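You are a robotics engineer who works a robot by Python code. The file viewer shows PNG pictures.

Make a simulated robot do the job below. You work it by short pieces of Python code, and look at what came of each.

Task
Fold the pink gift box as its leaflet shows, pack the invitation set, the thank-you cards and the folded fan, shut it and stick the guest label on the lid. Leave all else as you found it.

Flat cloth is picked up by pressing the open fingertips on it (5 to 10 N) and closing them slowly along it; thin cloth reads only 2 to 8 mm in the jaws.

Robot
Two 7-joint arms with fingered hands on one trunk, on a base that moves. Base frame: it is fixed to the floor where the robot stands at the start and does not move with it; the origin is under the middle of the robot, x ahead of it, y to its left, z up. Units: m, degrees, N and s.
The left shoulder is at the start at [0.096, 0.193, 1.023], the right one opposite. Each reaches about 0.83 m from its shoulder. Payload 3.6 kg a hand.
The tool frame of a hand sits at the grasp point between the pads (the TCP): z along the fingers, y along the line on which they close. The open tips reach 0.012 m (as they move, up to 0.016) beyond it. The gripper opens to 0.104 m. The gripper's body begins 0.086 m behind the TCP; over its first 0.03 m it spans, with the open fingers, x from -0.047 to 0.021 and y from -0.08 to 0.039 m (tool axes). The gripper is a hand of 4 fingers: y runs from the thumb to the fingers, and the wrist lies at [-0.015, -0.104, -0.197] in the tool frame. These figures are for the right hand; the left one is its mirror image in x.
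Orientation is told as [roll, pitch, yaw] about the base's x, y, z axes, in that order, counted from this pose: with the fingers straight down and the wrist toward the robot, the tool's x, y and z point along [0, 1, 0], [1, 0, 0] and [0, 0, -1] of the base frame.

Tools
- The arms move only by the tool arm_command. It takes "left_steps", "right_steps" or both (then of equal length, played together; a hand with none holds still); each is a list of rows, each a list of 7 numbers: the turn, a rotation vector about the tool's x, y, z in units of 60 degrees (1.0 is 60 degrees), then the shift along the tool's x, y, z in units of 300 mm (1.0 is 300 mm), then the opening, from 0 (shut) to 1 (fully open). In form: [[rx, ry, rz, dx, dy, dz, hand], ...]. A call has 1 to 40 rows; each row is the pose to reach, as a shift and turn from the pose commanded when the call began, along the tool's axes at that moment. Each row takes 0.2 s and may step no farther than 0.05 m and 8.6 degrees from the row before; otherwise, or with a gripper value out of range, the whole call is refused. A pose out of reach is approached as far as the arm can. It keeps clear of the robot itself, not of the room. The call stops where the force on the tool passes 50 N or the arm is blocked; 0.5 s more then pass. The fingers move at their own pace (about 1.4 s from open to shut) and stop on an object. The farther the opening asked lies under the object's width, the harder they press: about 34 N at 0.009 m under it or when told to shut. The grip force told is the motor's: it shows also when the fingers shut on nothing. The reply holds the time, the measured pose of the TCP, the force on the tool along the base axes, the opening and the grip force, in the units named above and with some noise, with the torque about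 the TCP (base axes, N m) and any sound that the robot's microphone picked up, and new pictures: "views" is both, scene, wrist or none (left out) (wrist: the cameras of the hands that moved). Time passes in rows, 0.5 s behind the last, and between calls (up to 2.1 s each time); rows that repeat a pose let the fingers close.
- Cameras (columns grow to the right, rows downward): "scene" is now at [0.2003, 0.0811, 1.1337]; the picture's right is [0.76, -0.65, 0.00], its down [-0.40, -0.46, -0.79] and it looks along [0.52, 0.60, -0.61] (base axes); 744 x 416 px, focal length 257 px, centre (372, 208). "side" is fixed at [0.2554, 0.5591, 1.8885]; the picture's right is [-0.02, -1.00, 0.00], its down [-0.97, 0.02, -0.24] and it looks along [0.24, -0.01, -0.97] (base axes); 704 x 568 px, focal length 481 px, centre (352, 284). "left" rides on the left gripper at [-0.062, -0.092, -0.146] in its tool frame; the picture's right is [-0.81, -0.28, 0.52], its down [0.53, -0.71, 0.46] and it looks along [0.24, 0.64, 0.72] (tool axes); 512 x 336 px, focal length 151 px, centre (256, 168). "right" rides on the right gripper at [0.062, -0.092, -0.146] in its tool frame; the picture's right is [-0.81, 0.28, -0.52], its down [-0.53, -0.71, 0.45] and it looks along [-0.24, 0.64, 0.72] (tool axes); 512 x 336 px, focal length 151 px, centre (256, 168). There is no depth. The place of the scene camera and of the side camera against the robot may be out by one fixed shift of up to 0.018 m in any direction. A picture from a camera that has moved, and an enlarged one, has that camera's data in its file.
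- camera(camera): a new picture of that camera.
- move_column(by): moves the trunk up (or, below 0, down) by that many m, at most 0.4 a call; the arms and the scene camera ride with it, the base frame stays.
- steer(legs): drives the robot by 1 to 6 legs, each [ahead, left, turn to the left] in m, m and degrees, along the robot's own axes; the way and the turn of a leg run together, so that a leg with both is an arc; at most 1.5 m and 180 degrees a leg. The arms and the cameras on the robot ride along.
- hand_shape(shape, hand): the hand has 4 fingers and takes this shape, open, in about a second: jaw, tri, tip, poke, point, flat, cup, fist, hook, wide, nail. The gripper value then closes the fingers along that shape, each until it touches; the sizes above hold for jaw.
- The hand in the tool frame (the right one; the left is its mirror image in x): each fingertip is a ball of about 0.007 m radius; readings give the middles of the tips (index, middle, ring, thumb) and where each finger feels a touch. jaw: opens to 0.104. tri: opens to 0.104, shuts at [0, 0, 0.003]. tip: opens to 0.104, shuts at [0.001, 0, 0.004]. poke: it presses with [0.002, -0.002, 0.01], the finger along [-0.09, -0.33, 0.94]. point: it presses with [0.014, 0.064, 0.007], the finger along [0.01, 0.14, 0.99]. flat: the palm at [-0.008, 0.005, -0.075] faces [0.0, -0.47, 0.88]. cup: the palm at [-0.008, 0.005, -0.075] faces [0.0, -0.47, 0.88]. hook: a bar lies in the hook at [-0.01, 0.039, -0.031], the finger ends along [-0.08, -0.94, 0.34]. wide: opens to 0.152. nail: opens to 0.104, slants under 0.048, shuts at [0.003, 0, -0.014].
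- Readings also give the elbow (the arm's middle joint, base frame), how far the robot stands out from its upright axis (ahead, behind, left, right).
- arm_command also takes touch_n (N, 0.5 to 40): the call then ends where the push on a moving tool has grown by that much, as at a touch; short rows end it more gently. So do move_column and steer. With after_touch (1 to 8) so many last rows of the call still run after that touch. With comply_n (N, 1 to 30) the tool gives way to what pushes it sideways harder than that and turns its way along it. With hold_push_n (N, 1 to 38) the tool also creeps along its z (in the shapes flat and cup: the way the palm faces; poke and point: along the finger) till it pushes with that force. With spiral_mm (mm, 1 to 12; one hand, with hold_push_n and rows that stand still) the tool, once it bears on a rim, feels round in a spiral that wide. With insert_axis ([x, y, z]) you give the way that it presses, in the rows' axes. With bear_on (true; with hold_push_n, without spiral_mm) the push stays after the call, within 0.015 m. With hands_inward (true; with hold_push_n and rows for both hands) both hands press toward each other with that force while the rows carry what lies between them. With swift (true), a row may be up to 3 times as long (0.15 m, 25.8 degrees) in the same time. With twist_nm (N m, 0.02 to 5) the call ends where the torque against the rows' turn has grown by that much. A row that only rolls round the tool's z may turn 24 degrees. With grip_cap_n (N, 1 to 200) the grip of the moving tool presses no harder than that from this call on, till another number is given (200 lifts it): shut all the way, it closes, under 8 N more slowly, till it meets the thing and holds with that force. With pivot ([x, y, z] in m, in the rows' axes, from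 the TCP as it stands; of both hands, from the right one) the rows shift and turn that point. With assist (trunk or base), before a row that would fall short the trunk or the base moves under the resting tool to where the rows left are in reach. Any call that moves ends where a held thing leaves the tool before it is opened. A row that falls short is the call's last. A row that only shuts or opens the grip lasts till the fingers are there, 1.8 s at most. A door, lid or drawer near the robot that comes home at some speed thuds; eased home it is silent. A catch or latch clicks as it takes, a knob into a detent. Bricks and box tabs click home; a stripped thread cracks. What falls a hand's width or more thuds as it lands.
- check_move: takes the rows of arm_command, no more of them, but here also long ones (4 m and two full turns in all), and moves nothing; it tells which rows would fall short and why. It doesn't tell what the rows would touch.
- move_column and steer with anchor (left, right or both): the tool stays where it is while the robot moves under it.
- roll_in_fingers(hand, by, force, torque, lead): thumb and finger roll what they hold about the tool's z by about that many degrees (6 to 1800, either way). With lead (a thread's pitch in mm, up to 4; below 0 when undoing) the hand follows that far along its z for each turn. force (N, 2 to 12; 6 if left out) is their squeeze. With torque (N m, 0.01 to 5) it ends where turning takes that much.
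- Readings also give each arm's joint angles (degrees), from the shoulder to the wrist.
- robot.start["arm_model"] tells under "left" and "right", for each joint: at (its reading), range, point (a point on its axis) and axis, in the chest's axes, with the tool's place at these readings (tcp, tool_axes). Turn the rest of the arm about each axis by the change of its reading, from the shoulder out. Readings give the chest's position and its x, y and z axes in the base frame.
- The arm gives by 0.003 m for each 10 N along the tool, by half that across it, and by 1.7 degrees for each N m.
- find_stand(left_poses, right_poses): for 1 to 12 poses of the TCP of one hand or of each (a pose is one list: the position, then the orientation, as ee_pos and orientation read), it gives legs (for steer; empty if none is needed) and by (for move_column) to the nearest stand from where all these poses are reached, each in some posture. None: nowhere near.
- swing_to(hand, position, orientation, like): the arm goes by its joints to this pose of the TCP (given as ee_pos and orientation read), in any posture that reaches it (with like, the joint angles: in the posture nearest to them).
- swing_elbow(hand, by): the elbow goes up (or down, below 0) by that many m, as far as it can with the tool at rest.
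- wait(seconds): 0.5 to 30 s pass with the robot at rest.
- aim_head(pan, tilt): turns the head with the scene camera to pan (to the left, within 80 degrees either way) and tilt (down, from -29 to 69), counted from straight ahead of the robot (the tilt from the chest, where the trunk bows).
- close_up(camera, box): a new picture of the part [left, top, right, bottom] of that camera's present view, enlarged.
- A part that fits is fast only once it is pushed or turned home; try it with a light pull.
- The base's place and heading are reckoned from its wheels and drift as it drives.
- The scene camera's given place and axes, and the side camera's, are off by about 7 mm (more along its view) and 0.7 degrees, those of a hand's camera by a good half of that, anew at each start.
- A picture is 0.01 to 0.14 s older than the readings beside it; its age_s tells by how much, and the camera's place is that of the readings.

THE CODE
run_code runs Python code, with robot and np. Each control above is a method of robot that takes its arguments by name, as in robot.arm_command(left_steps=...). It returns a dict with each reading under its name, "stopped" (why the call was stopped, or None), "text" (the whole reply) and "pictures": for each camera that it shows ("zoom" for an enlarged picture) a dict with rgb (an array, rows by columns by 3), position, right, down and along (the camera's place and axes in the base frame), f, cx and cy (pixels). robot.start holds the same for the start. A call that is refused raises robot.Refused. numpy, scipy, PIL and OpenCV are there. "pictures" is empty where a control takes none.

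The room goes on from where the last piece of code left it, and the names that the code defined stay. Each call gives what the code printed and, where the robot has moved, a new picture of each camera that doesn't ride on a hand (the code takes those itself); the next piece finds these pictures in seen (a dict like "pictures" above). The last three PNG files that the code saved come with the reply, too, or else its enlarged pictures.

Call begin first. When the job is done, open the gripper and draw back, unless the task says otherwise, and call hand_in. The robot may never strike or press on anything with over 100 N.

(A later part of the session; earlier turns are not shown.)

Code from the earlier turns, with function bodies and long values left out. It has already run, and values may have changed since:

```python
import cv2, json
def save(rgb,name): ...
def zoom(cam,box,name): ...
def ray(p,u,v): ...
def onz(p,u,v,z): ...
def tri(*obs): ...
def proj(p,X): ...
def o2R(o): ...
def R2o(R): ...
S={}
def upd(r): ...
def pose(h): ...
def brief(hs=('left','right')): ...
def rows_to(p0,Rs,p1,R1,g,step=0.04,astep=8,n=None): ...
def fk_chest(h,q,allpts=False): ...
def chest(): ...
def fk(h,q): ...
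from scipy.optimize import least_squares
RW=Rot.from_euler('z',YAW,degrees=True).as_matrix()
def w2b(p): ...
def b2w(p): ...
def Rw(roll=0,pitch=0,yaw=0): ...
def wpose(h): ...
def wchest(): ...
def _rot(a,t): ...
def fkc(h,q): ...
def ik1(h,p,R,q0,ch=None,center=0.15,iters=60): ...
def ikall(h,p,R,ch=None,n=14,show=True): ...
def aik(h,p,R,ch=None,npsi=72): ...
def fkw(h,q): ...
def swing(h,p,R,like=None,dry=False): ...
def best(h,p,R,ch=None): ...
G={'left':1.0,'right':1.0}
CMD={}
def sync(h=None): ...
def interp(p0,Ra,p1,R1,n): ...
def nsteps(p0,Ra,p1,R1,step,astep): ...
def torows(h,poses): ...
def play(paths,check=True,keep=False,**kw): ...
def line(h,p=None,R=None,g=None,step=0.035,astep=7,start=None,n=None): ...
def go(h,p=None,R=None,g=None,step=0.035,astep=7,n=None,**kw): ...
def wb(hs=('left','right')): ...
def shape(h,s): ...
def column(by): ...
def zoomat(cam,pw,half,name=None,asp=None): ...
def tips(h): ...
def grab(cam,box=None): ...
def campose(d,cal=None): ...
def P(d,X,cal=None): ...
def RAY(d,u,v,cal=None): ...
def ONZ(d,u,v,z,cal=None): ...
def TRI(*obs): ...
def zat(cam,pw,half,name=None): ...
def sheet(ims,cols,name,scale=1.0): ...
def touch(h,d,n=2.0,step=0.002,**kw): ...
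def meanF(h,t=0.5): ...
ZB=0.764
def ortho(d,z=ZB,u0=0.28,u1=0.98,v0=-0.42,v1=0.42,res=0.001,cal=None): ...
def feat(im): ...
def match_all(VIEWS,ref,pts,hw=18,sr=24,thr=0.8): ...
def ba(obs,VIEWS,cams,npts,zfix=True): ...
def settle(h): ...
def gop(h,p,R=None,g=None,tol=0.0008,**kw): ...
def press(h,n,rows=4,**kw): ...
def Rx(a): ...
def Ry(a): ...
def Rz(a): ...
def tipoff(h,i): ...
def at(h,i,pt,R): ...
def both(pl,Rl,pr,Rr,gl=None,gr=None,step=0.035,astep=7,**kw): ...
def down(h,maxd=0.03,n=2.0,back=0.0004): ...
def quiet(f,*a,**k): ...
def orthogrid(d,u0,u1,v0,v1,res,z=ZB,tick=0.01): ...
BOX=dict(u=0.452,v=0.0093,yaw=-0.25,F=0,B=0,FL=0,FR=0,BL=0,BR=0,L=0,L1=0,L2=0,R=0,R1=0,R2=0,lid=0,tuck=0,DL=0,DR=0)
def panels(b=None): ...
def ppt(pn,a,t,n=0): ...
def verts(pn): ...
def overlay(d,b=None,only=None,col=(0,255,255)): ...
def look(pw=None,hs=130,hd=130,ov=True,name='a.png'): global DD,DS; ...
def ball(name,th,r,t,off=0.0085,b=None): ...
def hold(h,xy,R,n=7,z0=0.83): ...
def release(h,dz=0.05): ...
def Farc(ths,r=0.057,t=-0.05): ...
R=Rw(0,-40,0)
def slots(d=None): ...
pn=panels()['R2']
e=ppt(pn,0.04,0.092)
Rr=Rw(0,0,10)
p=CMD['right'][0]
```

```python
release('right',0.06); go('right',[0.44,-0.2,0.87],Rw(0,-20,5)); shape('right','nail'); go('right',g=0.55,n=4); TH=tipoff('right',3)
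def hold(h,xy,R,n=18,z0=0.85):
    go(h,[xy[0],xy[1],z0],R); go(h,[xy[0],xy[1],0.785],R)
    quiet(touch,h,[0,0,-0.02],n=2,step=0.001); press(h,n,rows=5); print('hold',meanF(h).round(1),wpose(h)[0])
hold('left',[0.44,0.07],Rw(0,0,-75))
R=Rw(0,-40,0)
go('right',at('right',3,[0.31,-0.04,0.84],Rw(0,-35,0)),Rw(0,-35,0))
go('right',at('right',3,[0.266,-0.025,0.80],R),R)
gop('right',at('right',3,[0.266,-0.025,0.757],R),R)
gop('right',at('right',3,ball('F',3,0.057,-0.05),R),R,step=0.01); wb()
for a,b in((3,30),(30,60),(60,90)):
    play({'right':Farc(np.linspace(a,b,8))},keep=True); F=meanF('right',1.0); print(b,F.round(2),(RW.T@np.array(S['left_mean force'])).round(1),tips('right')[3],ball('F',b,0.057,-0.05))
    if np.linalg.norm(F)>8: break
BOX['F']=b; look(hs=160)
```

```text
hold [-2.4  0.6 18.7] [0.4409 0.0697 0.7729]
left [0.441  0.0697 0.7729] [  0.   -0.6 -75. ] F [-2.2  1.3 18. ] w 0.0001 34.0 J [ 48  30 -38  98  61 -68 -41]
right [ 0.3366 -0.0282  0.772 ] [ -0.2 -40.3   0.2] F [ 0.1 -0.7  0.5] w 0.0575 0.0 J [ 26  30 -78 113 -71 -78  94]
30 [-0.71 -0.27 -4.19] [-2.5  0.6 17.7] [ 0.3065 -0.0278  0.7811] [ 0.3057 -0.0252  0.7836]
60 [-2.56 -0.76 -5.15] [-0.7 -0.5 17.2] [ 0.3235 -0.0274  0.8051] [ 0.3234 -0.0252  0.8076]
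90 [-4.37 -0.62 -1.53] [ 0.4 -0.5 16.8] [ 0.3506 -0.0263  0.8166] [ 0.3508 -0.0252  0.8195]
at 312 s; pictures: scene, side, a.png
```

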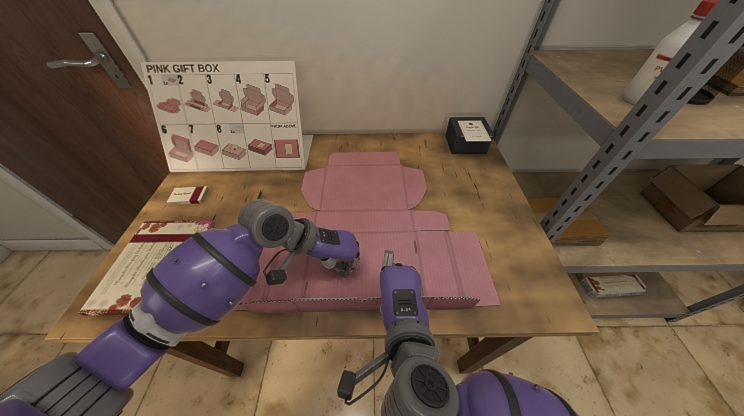

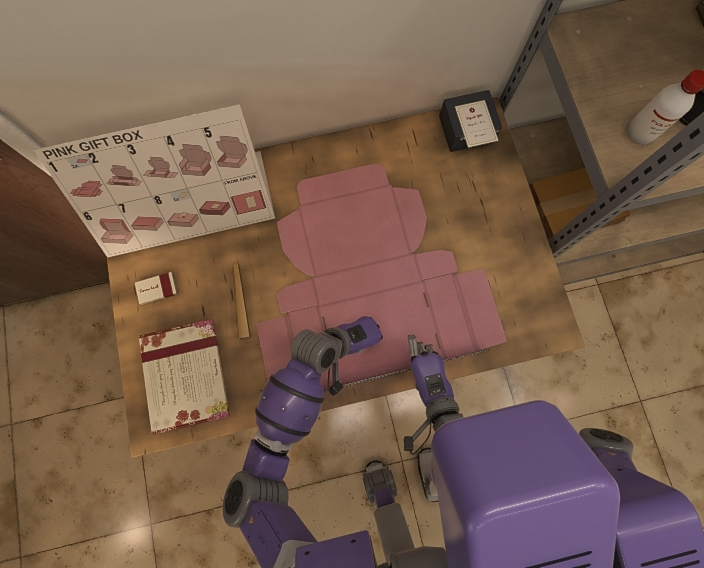

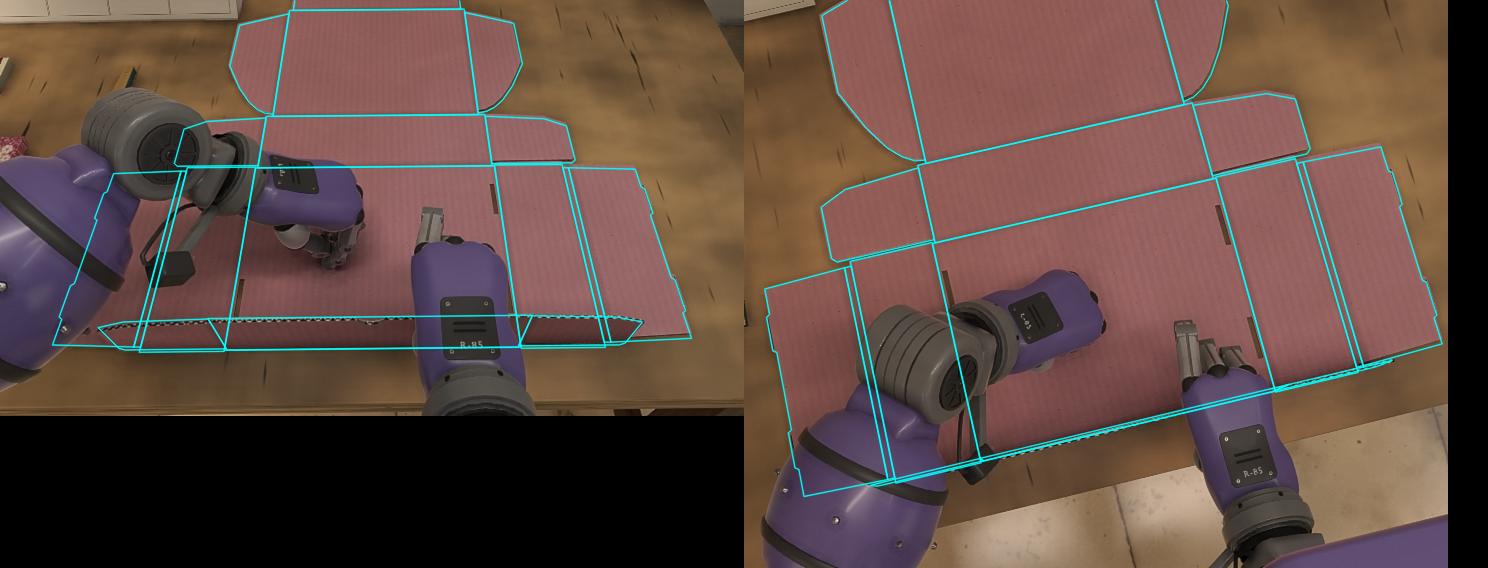

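```python
def edgemap(d):
    if 'E' not in d:
        f=d['rgb'].astype(np.float32)+10
        a=np.log(f[...,2]/f[...,1])*2; b=np.log(f.mean(-1))
        E=0
        for c in(a,b):
            c=cv2.GaussianBlur(c,(0,0),0.9);E=E+np.hypot(cv2.Sobel(c,cv2.CV_32F,1,0),cv2.Sobel(c,cv2.CV_32F,0,1))
        d['E']=cv2.GaussianBlur(np.minimum(E,1.5),(0,0),1.0)
    return d['E']
def edgescore(ds,names,b):
    pn=panels(b);X=[]
    for k in names:
        V=verts(pn[k]);pl=pn[k]['poly']
        for i in range(len(V)):
            j=(i+1)%len(V)
            if k!='base' and pl[i,0]==0 and pl[j,0]==0: continue
            n=max(2,int(np.linalg.norm(V[j]-V[i])/0.003));X.append(V[i]+np.linspace(0,1,n)[:,None]*(V[j]-V[i]))
    X=np.vstack(X);s=0
    for d in ds:
        q=P(d,X).astype(np.float32);s+=cv2.remap(edgemap(d),q[None,:,0],q[None,:,1],cv2.INTER_LINEAR).mean()
    return s/len(ds)
def scan(name,lo,hi,names=None,ds=None,set_=True):
    ds=ds or [DS,DD];ths=np.arange(lo,hi,0.5);sc=[]
    for th in ths:
        b=dict(BOX);b[name]=th;sc.append(edgescore(ds,names or [name],b))
    sc=np.array(sc);pk=[i for i in range(1,len(sc)-1) if sc[i]>=sc[max(0,i-4):i+5].max()];pk.sort(key=lambda i:-sc[i])
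    print(name,[(ths[i].item(),round(float(sc[i]),2)) for i in pk[:3]])
    if set_ and pk: BOX[name]=ths[pk[0]].item()
def show(name='a.png'): sheet([overlay(DS),overlay(DD)],2,name)
scan('F',60,130)
play({'right':Farc(np.linspace(90,118,8))},keep=True); F=meanF('right',1.0); print(F.round(2))
look(hs=160); slots(DD); scan('F',60,130)
play({'right':Farc(np.linspace(118,55,14))},keep=True); F=meanF('right',1.0); print(F.round(2))
look(hs=160); scan('F',50,130); show()
```

```text
F [(88.0, 0.82), (71.5, 0.69), (103.5, 0.39)]
[-4.9   0.23  0.54]
floor [ 0.4591  0.0251 -0.0788] from 2 slots, rms mm 0.25
F [(69.5, 0.69), (116.0, 0.58), (86.5, 0.53)]
[ 0.03 -0.07 -0.32]
F [(80.5, 0.83), (69.5, 0.66), (88.0, 0.4)]
at 320 s; pictures: scene, side, a.png
```

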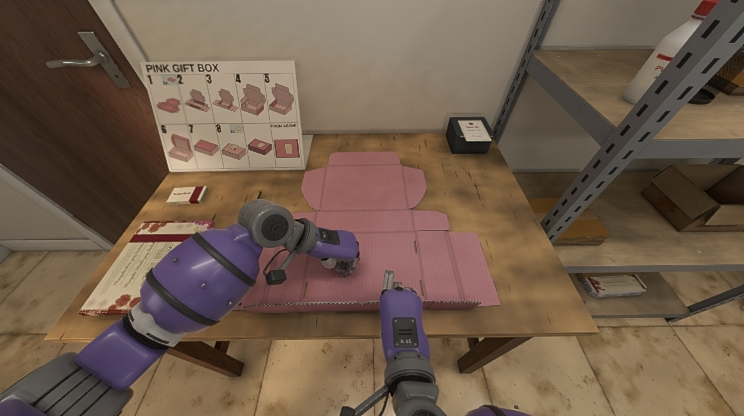

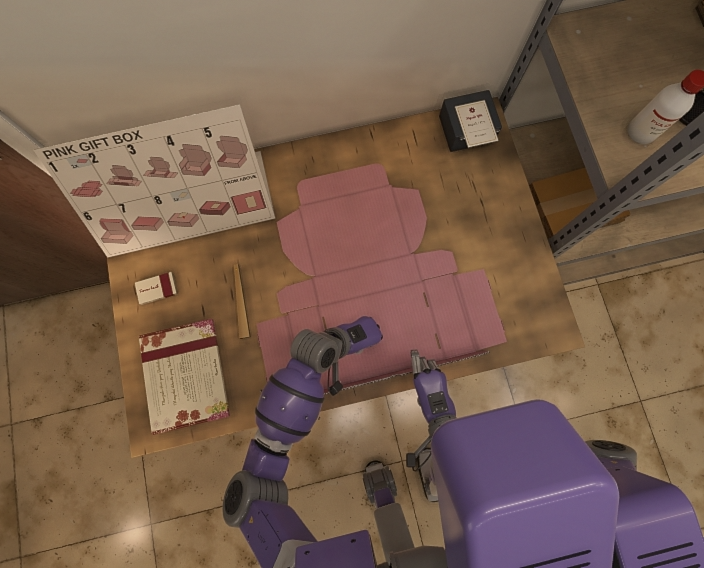

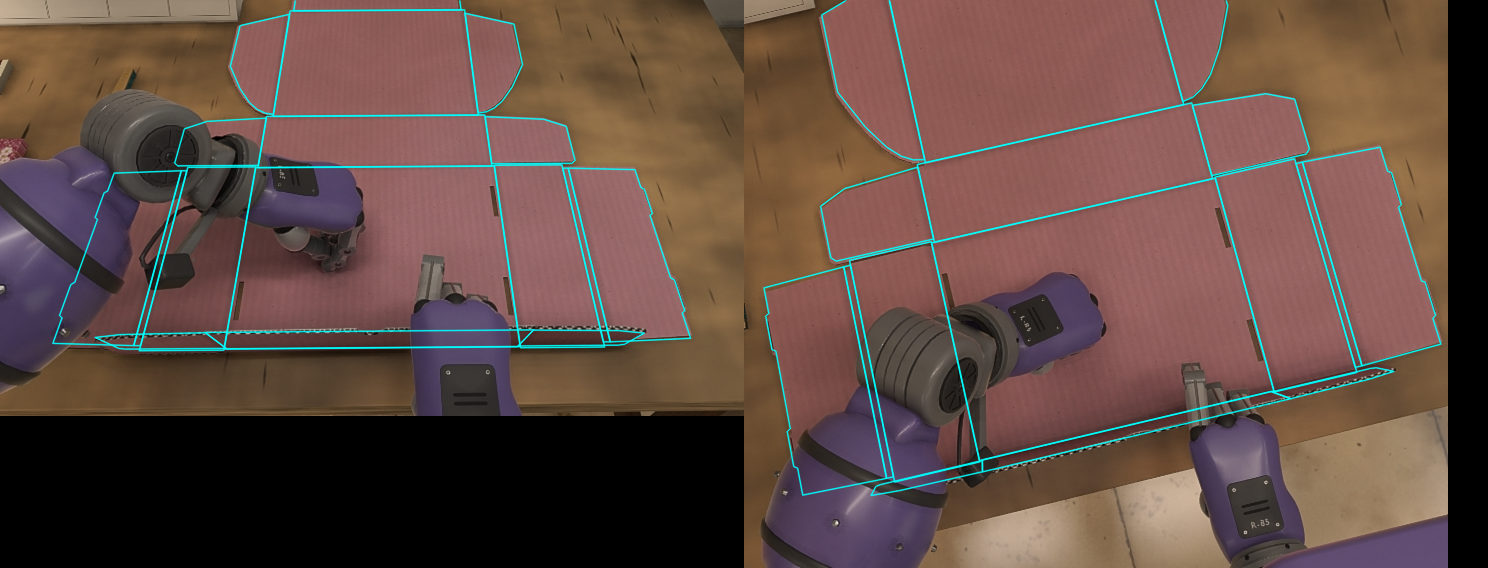

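```python
play({'right':Farc(np.linspace(55,129,18))},keep=True); F=meanF('right',1.0); print(F.round(2))
look(hs=160); scan('F',100,140)
play({'right':Farc(np.linspace(129,60,14))},keep=True); F=meanF('right',1.0); print(F.round(2))
look(hs=160); slots(DD); scan('F',75,130); show()
```

```text
[-5.07 -0.09  1.49]
F [(129.5, 0.61), (111.0, 0.33)]
[-0.23  0.07  0.1 ]
floor [0.4541 0.0292 1.232 ] from 4 slots, rms mm 8.11
F [(98.0, 0.78), (90.5, 0.51), (109.0, 0.38)]
at 329 s; pictures: scene, side, a.png
```

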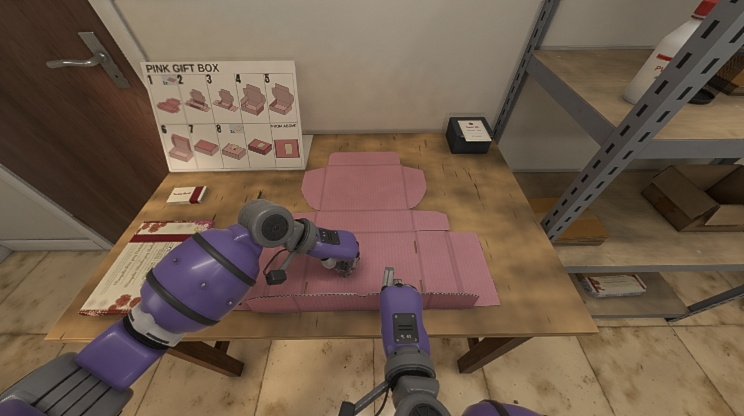

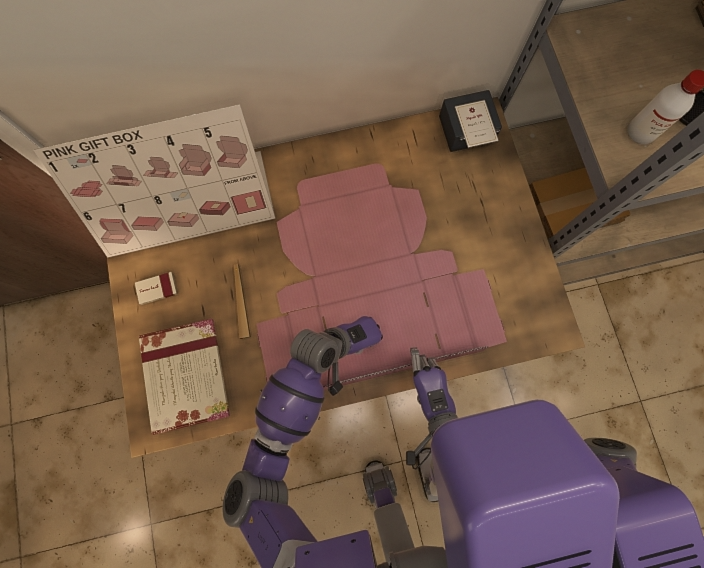

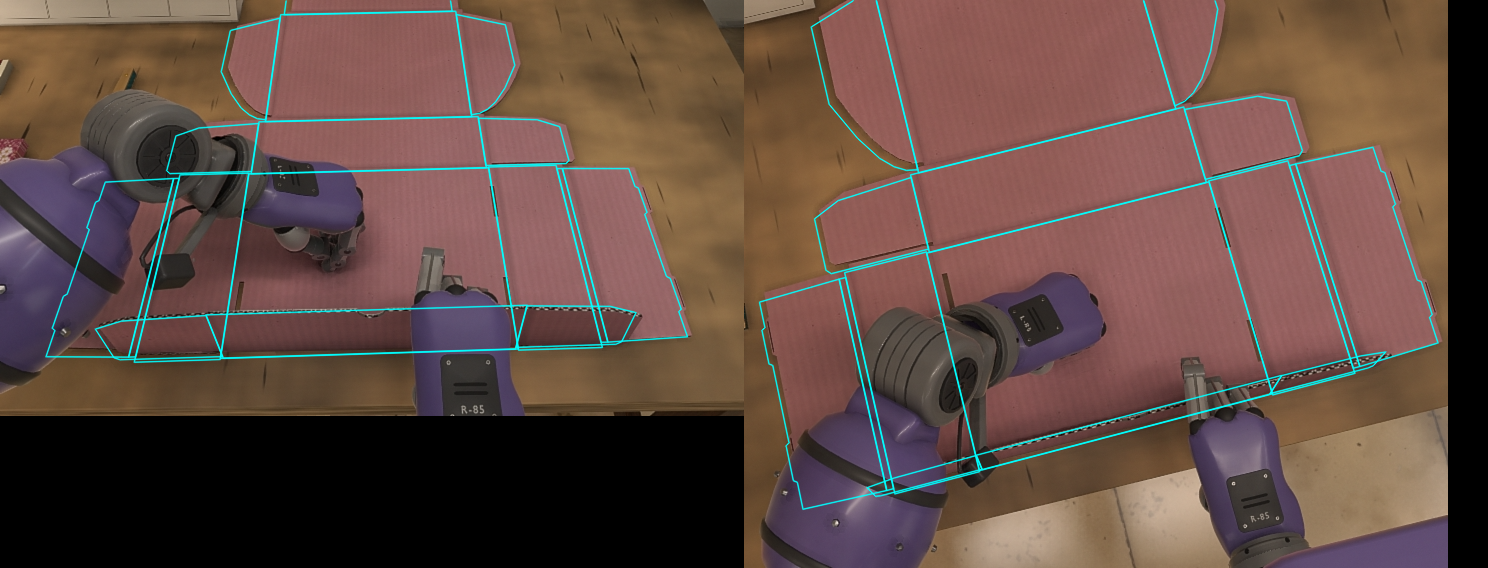

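```python
def slots(d=None,tol=0.002):
    d=d or zat('side',[BOX['u'],BOX['v'],ZB],110)
    res=0.0005;u0,u1,v0,v1=BOX['u']-0.16,BOX['u']+0.16,BOX['v']-0.2,BOX['v']+0.2
    im=ortho(d,ZB-0.0005,u0,u1,v0,v1,res).astype(float)+3
    a=cv2.GaussianBlur(im[...,2]/im[...,1],(0,0),1); g=cv2.GaussianBlur(im.mean(-1),(0,0),1)
    m=((g<0.72*cv2.GaussianBlur(g,(0,0),12))|(a<0.85)).astype(np.uint8)
    n,lab,st,cen=cv2.connectedComponentsWithStats(m);C=[]
    for i in range(1,n):
        if 400<st[i,4]<1100:
            pts_=np.argwhere(lab==i);ev=np.sqrt(np.linalg.eigvalsh(np.cov(pts_.T))*12)*res
            if 0.033<ev[1]<0.041 and ev[0]<0.0075: C.append([u1-cen[i,1]*res,v1-cen[i,0]*res])
    C=np.array(C);Mod=np.array([[sx*0.0513,sy*0.1242] for sx in(1,-1) for sy in(1,-1)])
    f=lambda x:(Mod@Rz(x[2])[:2,:2].T+x[:2])
    import itertools
    for k in (4,3,2):
        for sub in itertools.combinations(range(len(C)),k):
            c=C[list(sub)];x=np.array([BOX['u'],BOX['v'],BOX['yaw']])
            idx=np.linalg.norm(c[:,None]-f(x)[None],axis=2).argmin(1)
            if len(set(idx))<k: continue
            s=least_squares(lambda x:(f(x)[idx]-c).ravel()*1000,x)
            if np.abs(s.fun).max()<1.2:
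                x=s.x;print('floor',x.round(4),'from',k,'slots');BOX.update(u=x[0],v=x[1],yaw=x[2]);return x
    print('no slot fit',len(C))
p,R=CMD['right']; go('right',p+[-0.01,0,0.05]); go('right',[0.42,-0.12,0.91],Rw(0,-15,10)); go('right',[0.48,-0.25,0.95],Rw(0,0,30))
release('left',0.09); go('left',[0.5,0.3,0.95],Rw(0,0,-20))
BOX.update(u=0.459,v=0.025,yaw=-0.1); look(hs=160); slots(DD); scan('F',75,130); show('b.png')
Rt=Ry(45)@Rw(0,0,90)
go('right',[0.43,0.0,1.02],Rt)
def toolortho(d,h,x=0.004,res=0.0005,y0=-0.17,y1=0.13,z0=-0.25,z1=0.03):
    p,R=wpose(h);Z,Y=np.meshgrid(np.arange(z0,z1,res),np.arange(y1,y0,-res),indexing='ij')
    X=p+np.stack([np.full_like(Y,x),Y,Z],-1)@R.T;q=P(d,X).astype(np.float32)
    im=cv2.remap(d['rgb'],q[...,0],q[...,1],cv2.INTER_LINEAR).copy()
    for y in np.arange(-0.16,0.13,0.02):
        c=int(round((y1-y)/res));cv2.line(im,(c,0),(c,im.shape[0]),(255,255,0) if abs(y)<1e-6 else (150,150,60),1); cv2.putText(im,'%d'%round(y*1000),(c+1,10),0,0.33,(255,255,0),1)
    for z in np.arange(-0.24,0.03,0.02):
        c=int(round((z-z0)/res));cv2.line(im,(0,c),(im.shape[1],c),(255,255,0) if abs(z)<1e-6 else (150,150,60),1); cv2.putText(im,'%d'%round(z*1000),(0,c-2),0,0.33,(255,255,0),1)
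    return im
HI={}
for s,g in (('nail',0.55),('poke',None),('point',None),('jaw',1.0),('jaw',0.0),('hook',1.0)):
    shape('right',s)
    if g is not None: go('right',g=g,n=8)
    p,R=wpose('right'); d=zat('scene',p+R@[0,-0.03,-0.09],210); HI[(s,g)]=toolortho(d,'right'); print(s,g,S['right_fingertips'])
sheet(list(HI.values()),3,'a.png')
```

```text
floor [0.4577 0.0247 0.4982] from 4 slots
F [(95.0, 0.97), (87.5, 0.63), (109.0, 0.28)]
nail 0.55 [[0.0005, 0.0348, -0.0067], [-0.0084, -0.0047, -0.0469], [-0.0251, -0.0062, -0.055], [-0.0008, -0.0365, -0.0077]]
poke None [[0.0022, 0.0028, 0.0032], [-0.0097, -0.0025, -0.0452], [-0.0247, -0.007, -0.0505], [0.0115, -0.0005, -0.0367]]
point None [[0.0133, 0.0609, 0.0026], [-0.0099, -0.0076, -0.0529], [-0.0246, -0.0098, -0.0592], [0.0179, 0.0338, -0.0264]]
jaw 1.0 [[0.006, 0.0568, 0.0029], [-0.0108, 0.0596, 0.0045], [-0.0271, 0.0592, -0.0001], [-0.0005, -0.0598, 0.0008]]
jaw 0.0 [[0.0054, 0.0176, 0.0045], [-0.011, 0.0026, 0.0048], [-0.0277, 0.0035, 0.0002], [0.0, -0.0039, 0.003]]
hook 1.0 [[0.0084, 0.0331, -0.0162], [-0.0104, 0.0365, -0.0106], [-0.0278, 0.0301, -0.015], [0.0504, 0.0489, -0.0413]]
at 360 s; pictures: scene, side, b.png, a.png
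```

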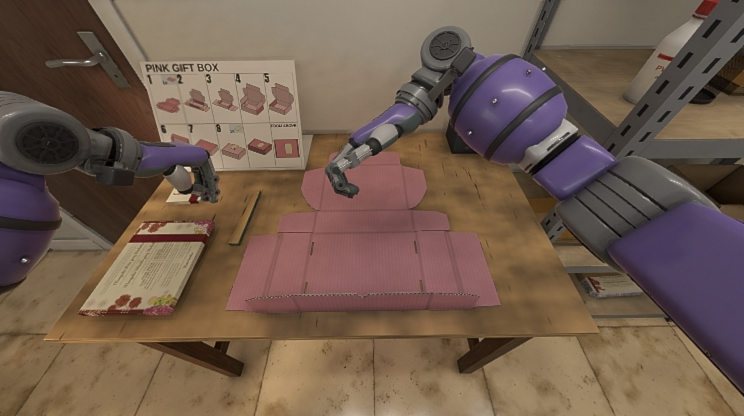

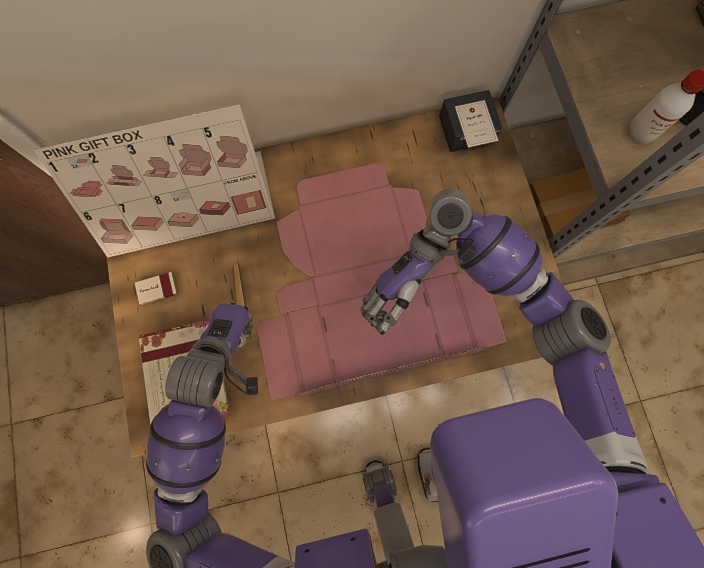

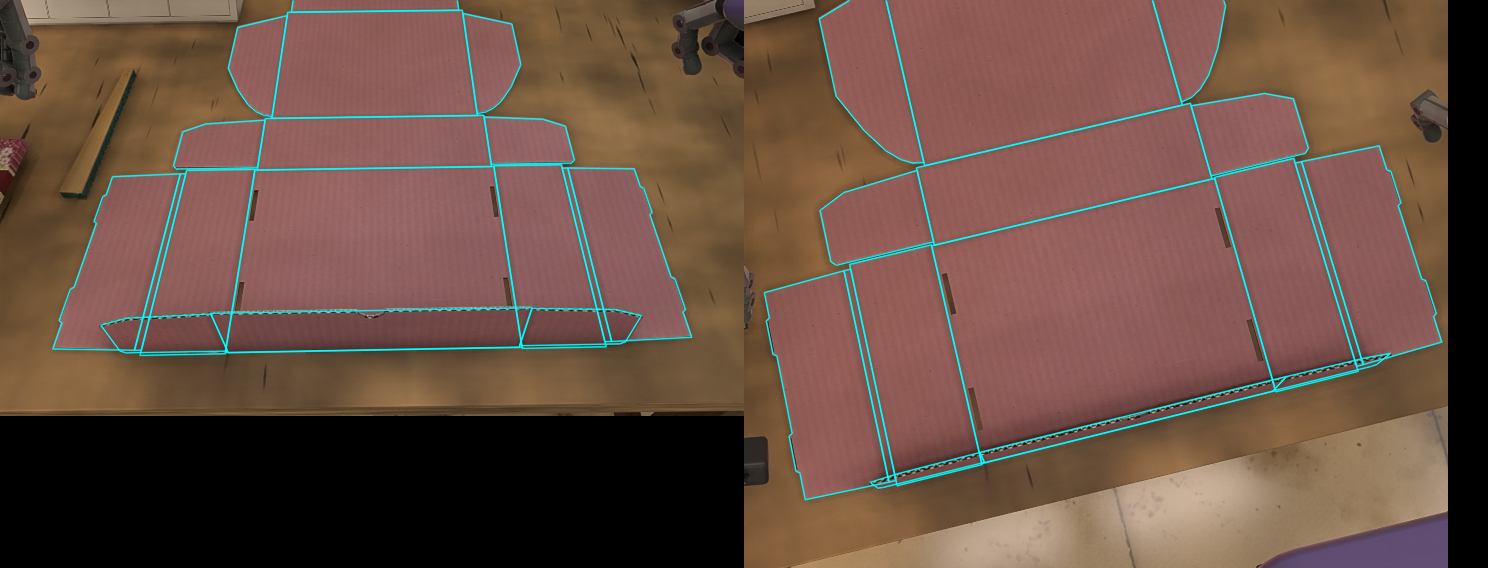

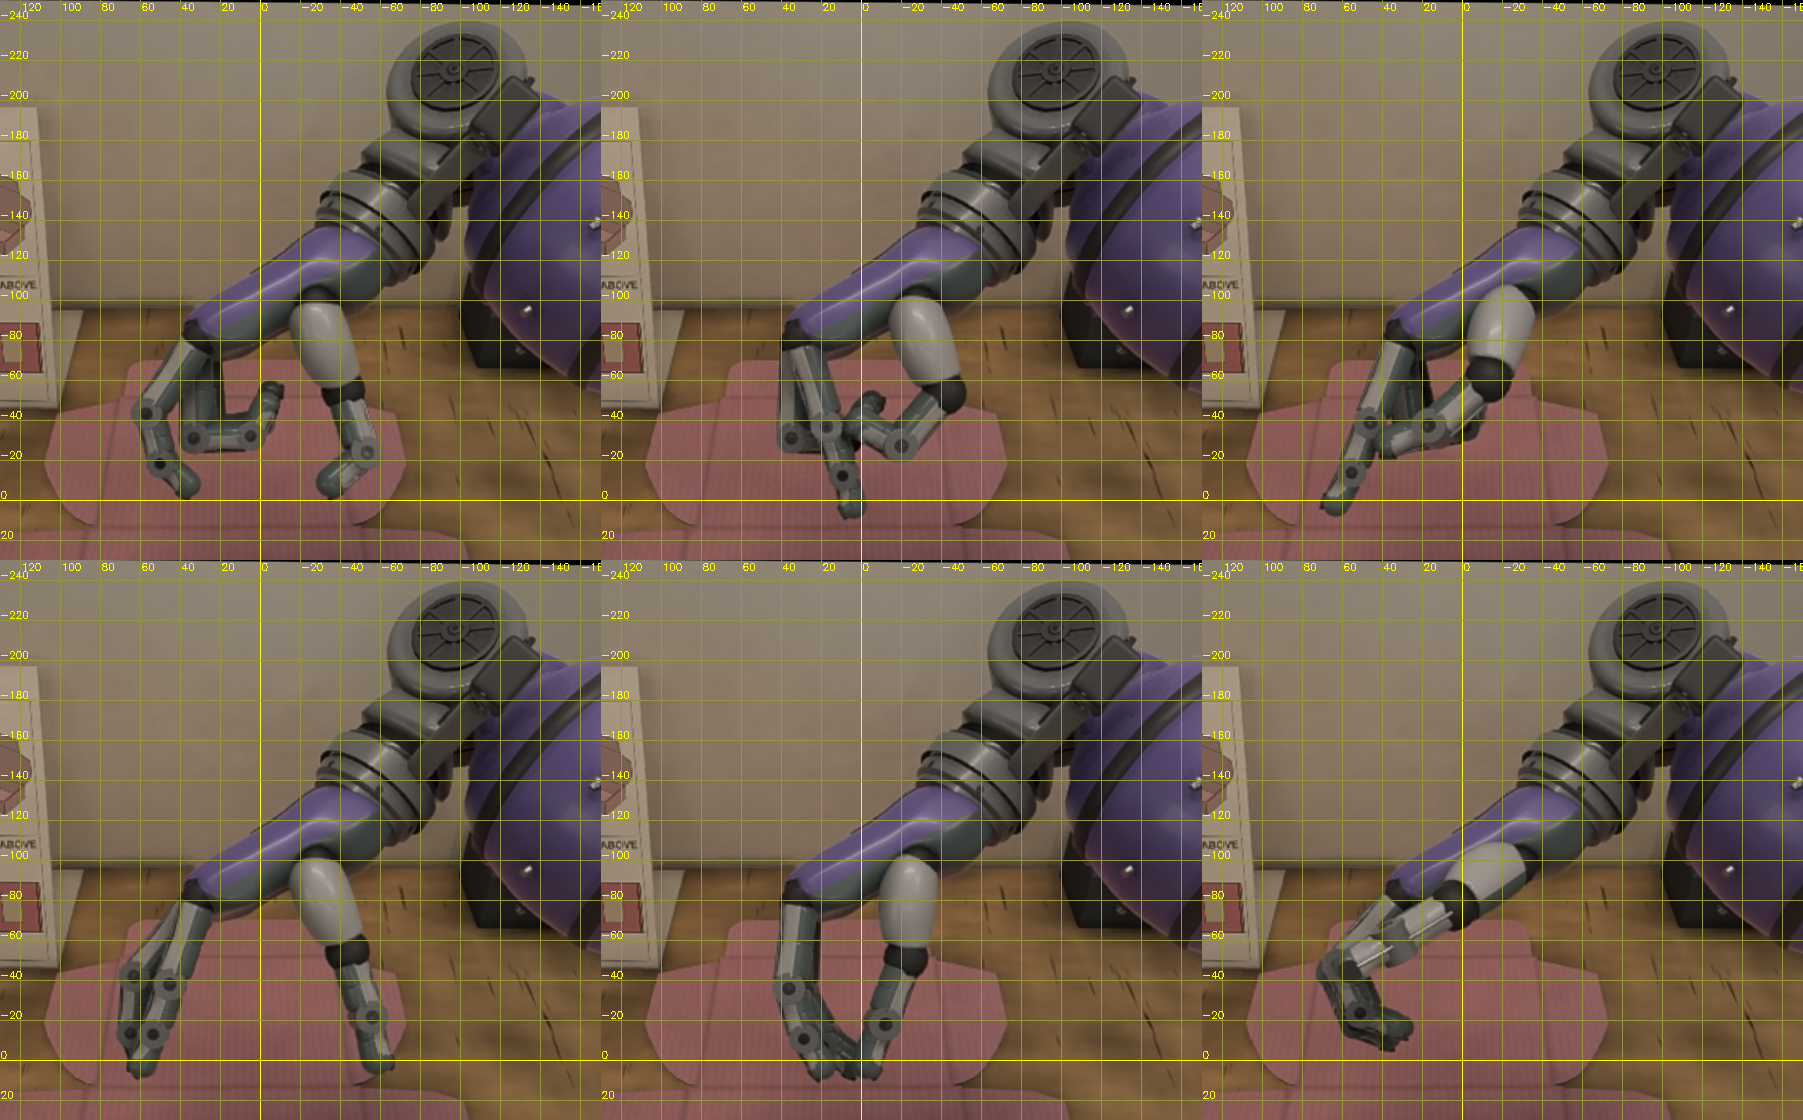

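```python
def chain(pts,rads,tag):
    out=[]
    for i in range(len(pts)-1):
        a,b=np.array(pts[i],float),np.array(pts[i+1],float);n=max(1,int(np.ceil(np.linalg.norm(b-a)/max(6,0.8*min(rads[i],rads[i+1])))))
        for k in range(n+(i==len(pts)-2)): out.append((*(a+(b-a)*k/n),rads[i]+(rads[i+1]-rads[i])*k/n,tag))
    return out
BODY=chain([(-15,-104,-197),(-15,-72,-154),(-15,-56,-133)],[44,30,33],9)+chain([(15,-62,-135),(62,-95,-150)],[8,8],8)+[(64,-98,-153,24,8)]
for x in(6,-13,-31): BODY+=chain([(x*0.6-5,-42,-116),(x,-10,-101),(x,22,-84)],[16,15,13],7)
CURL=lambda x,dz,tag:chain([(x,28,-82+dz),(x,33,-31+dz),(x,5,-31+dz),(x,-5,-47+dz)],[9,8,7.5,7],tag)
def finger(x,pip,dip,tip,tag): return chain([(x,30,-82),pip,dip,tip],[9,8,7.3,7],tag)
def thumb(mcp,ip,tip,cmc=(4,-28,-92)): return chain([cmc,(np.array(cmc)+mcp)/2,mcp,ip,tip],[13,14,10.5,8.2,7.4],3)
def handmodel(s,g=1.0):
    L=lambda a,b,t:np.array(a)*(1-t)+np.array(b)*t
    if s=='nail': F=finger(7,(3,57,-43),(2,50,-18),(0.5,35,-7),0)+CURL(-10,0,1)+CURL(-26,-6,2)+thumb((2,-42,-54),(0,-54,-24),(-1,-36.5,-7.7))
    if s=='poke': F=finger(7,(5,17,-36),(3,9,-12),(2,1,3),0)+CURL(-10,0,1)+CURL(-26,-6,2)+thumb((8,-42,-53),(10,-20,-27),(10,-1,-39))
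    if s=='point': F=finger(7,(10,46,-38),(12,55,-14),(13,61.5,2),0)+CURL(-10,-2,1)+CURL(-26,-8,2)+thumb((14,-14,-59),(17,15,-36),(18,34,-26),(6,-22,-93))
    if s=='hook': F=finger(7,(8,60,-48),(8,52,-24),(8,33,-16),0)+finger(-10,(-10,63,-44),(-10,56,-19),(-10,36.5,-11),1)+finger(-27,(-28,60,-48),(-28,50,-23),(-28,30,-15),2)+thumb((32,5,-70),(43,30,-52),(50,49,-41),(12,-22,-93))
    if s in('jaw','tip'):
        F=finger(7,L((7,33,-36),(7,46,-38),g),L((6,22,-11),(6,54,-13),g),L((6 if s=='jaw' else 1,7,4),(6 if s=='jaw' else 0,58,3),g),0)
        if s=='jaw':
            for x,dz,tag in((-11,0,1),(-28,-4,2)): F+=finger(x,L((x,38,-34+dz),(x,63,-42+dz),g),L((x,24,-10+dz),(x,65,-13+dz),g),L((x,7,4+dz),(x,59.5,4+dz),g),tag)
        else: F+=CURL(-10,0,1)+CURL(-26,-6,2)
        F+=thumb(L((2,-24,-51),(2,-43,-54),g),L((0,-15,-19),(0,-55,-22),g),L((0,-8,3),(0,-59,1.5),g))
    A=np.array(F+BODY,float);A[:,:4]/=1000;return A
def spheres(h,A,p,R,el=None):
    X=A[:,:3].copy()
    if h=='left': X[:,0]*=-1
    C=p+X@R.T;r=A[:,3];tag=A[:,4]
    if el is not None:
        w=p+R@np.array([-0.015 if h=='right' else 0.015,-0.104,-0.197]);f=np.array([0.25,0.4,0.55,0.75,1.0])
        C=np.vstack([C,w+f[:,None]*(el-w)]);r=np.r_[r,[0.058,0.068,0.062,0.05,0.06]];tag=np.r_[tag,[10]*5]
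    return C,r,tag
def pdist(pn,C):
    d=C-pn['o'];a=d@pn['a'];t=d@pn['t'];n=d@pn['n']
    if 'hp' not in pn:
        from scipy.spatial import ConvexHull
        key=pn['poly'].tobytes()
        if key not in _HP: _HP[key]=ConvexHull(pn['poly']).equations
        pn['hp']=_HP[key]
    e=(np.c_[a,t]@pn['hp'][:,:2].T+pn['hp'][:,2]).max(1)
    return np.hypot(np.maximum(e,0),np.maximum(np.abs(n)-0.0015,0))
_HP={}
OBST={'post':((0.50,-0.52,0),(0.585,-0.44,2)),'disp':((0.872,-0.39,0.7),(0.99,-0.262,0.85)),'leaf':((0.79,0.21,0.7),(0.99,0.66,1.03)),'inv':((0.335,0.40,0.7),(0.575,0.60,0.795)),'fan':((0.515,0.32,0.7),(0.705,0.355,0.775)),'cards':((0.64,0.48,0.7),(0.72,0.59,0.78)),'table':((0.3155,-0.45,0.68),(1.0,0.63,0.761)),'shelf':((0.52,-1.2,0.0),(1.0,-0.46,2))}
def clear(C,r,pn,skip=(),mask=None,other=None):
    out={}
    m=np.ones(len(C),bool) if mask is None else mask
    for k,v in pn.items():
        if k in skip: continue
        out[k]=(pdist(v,C[m])-r[m]).min()
    for k,(lo,hi) in OBST.items():
        if k in skip: continue
        q=np.maximum(np.array(lo)-C[m],C[m]-np.array(hi));out[k]=(np.linalg.norm(np.maximum(q,0),axis=1)+np.minimum(q.max(1),0)-r[m]).min()
    if other is not None: out['other']=(np.linalg.norm(C[:,None]-other[0][None],axis=2)-r[:,None]-other[1][None]).min()
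    return out
def worst(c,n=3): return ' '.join('%s:%.0f'%(k,v*1000) for k,v in sorted(c.items(),key=lambda kv:kv[1])[:n])
def cur(h,s=None,g=None):
    p,R=wpose(h);return spheres(h,handmodel(s or S[h+'_shape'],G[h] if g is None else g),p,R,b2w(S[h+'_elbow']))
def drawsph(d,sp,im=None):
    im=d['rgb'].copy() if im is None else im;o,M=campose(d)
    for c,r in zip(sp[0],sp[1]):
        z=(c-o)@M[:,2]
        if z>0.05: q=P(d,c);cv2.circle(im,(int(q[0]),int(q[1])),int(r*d['f']/z),(0,255,0),1)
    return im
d1=grab('scene');d2=zat('side',[0.45,0,0.95],260)
sheet([drawsph(d,cur('left'),drawsph(d,cur('right'))) for d in(d1,d2)],2,'a.png')
```

```text
at 360 s; pictures: a.png
```

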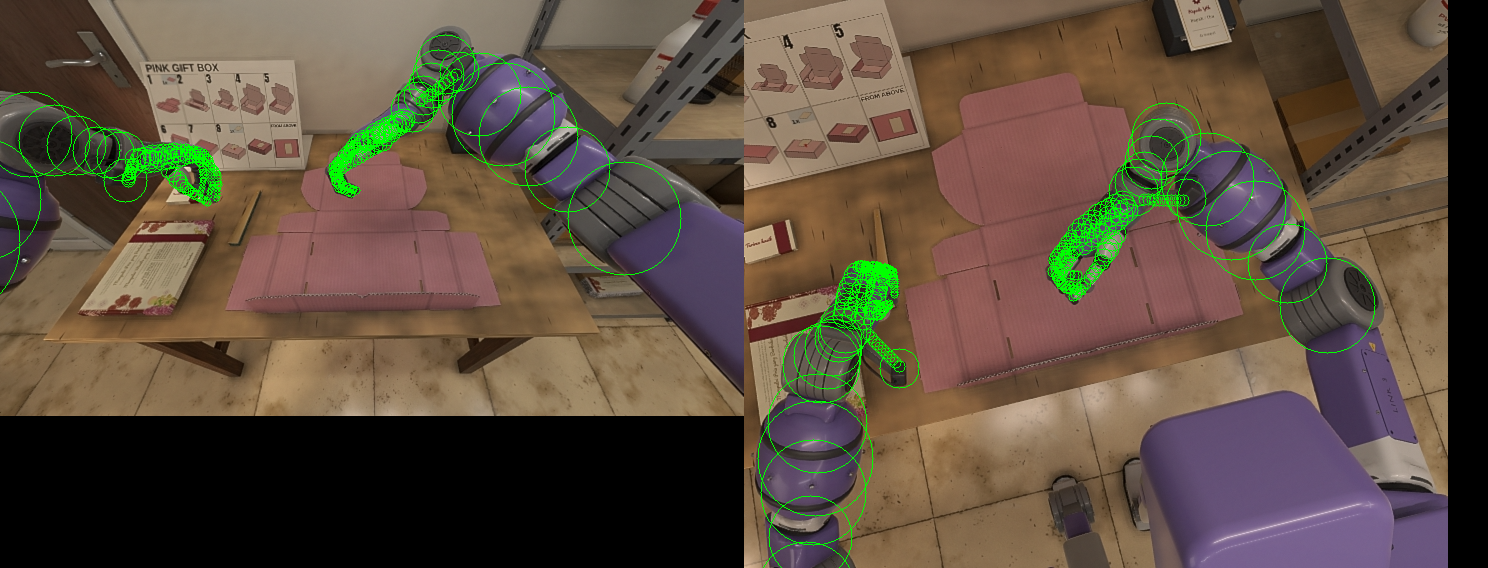

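```python
go('right',[0.47,-0.1,0.97],Rw(0,0,10))
d1=grab('scene',[480,40,744,340]);d2=grab('side',[480,60,704,380])
def drawbox(d,lo,hi,im,col=(0,255,0)):
    import itertools
    V=np.array(list(itertools.product(*zip(lo,hi))))
    for i in range(8):
        for j in range(i):
            if (V[i]!=V[j]).sum()==1:
                a,b=P(d,V[i]),P(d,V[j]);cv2.line(im,tuple(a.astype(int).tolist()),tuple(b.astype(int).tolist()),col,1)
    return im
ims=[]
for d in(d1,d2):
    im=d['rgb'].copy();drawbox(d,(0.50,-0.52,0.7),(0.585,-0.44,1.15),im);drawbox(d,(0.3155,-0.45,0.7609),(1,0.63,0.761),im,(255,255,0));drawbox(d,*OBST['disp'],im);ims.append(im)
sheet(ims,2,'a.png')
```

```text
at 364 s; pictures: scene, side, a.png
```

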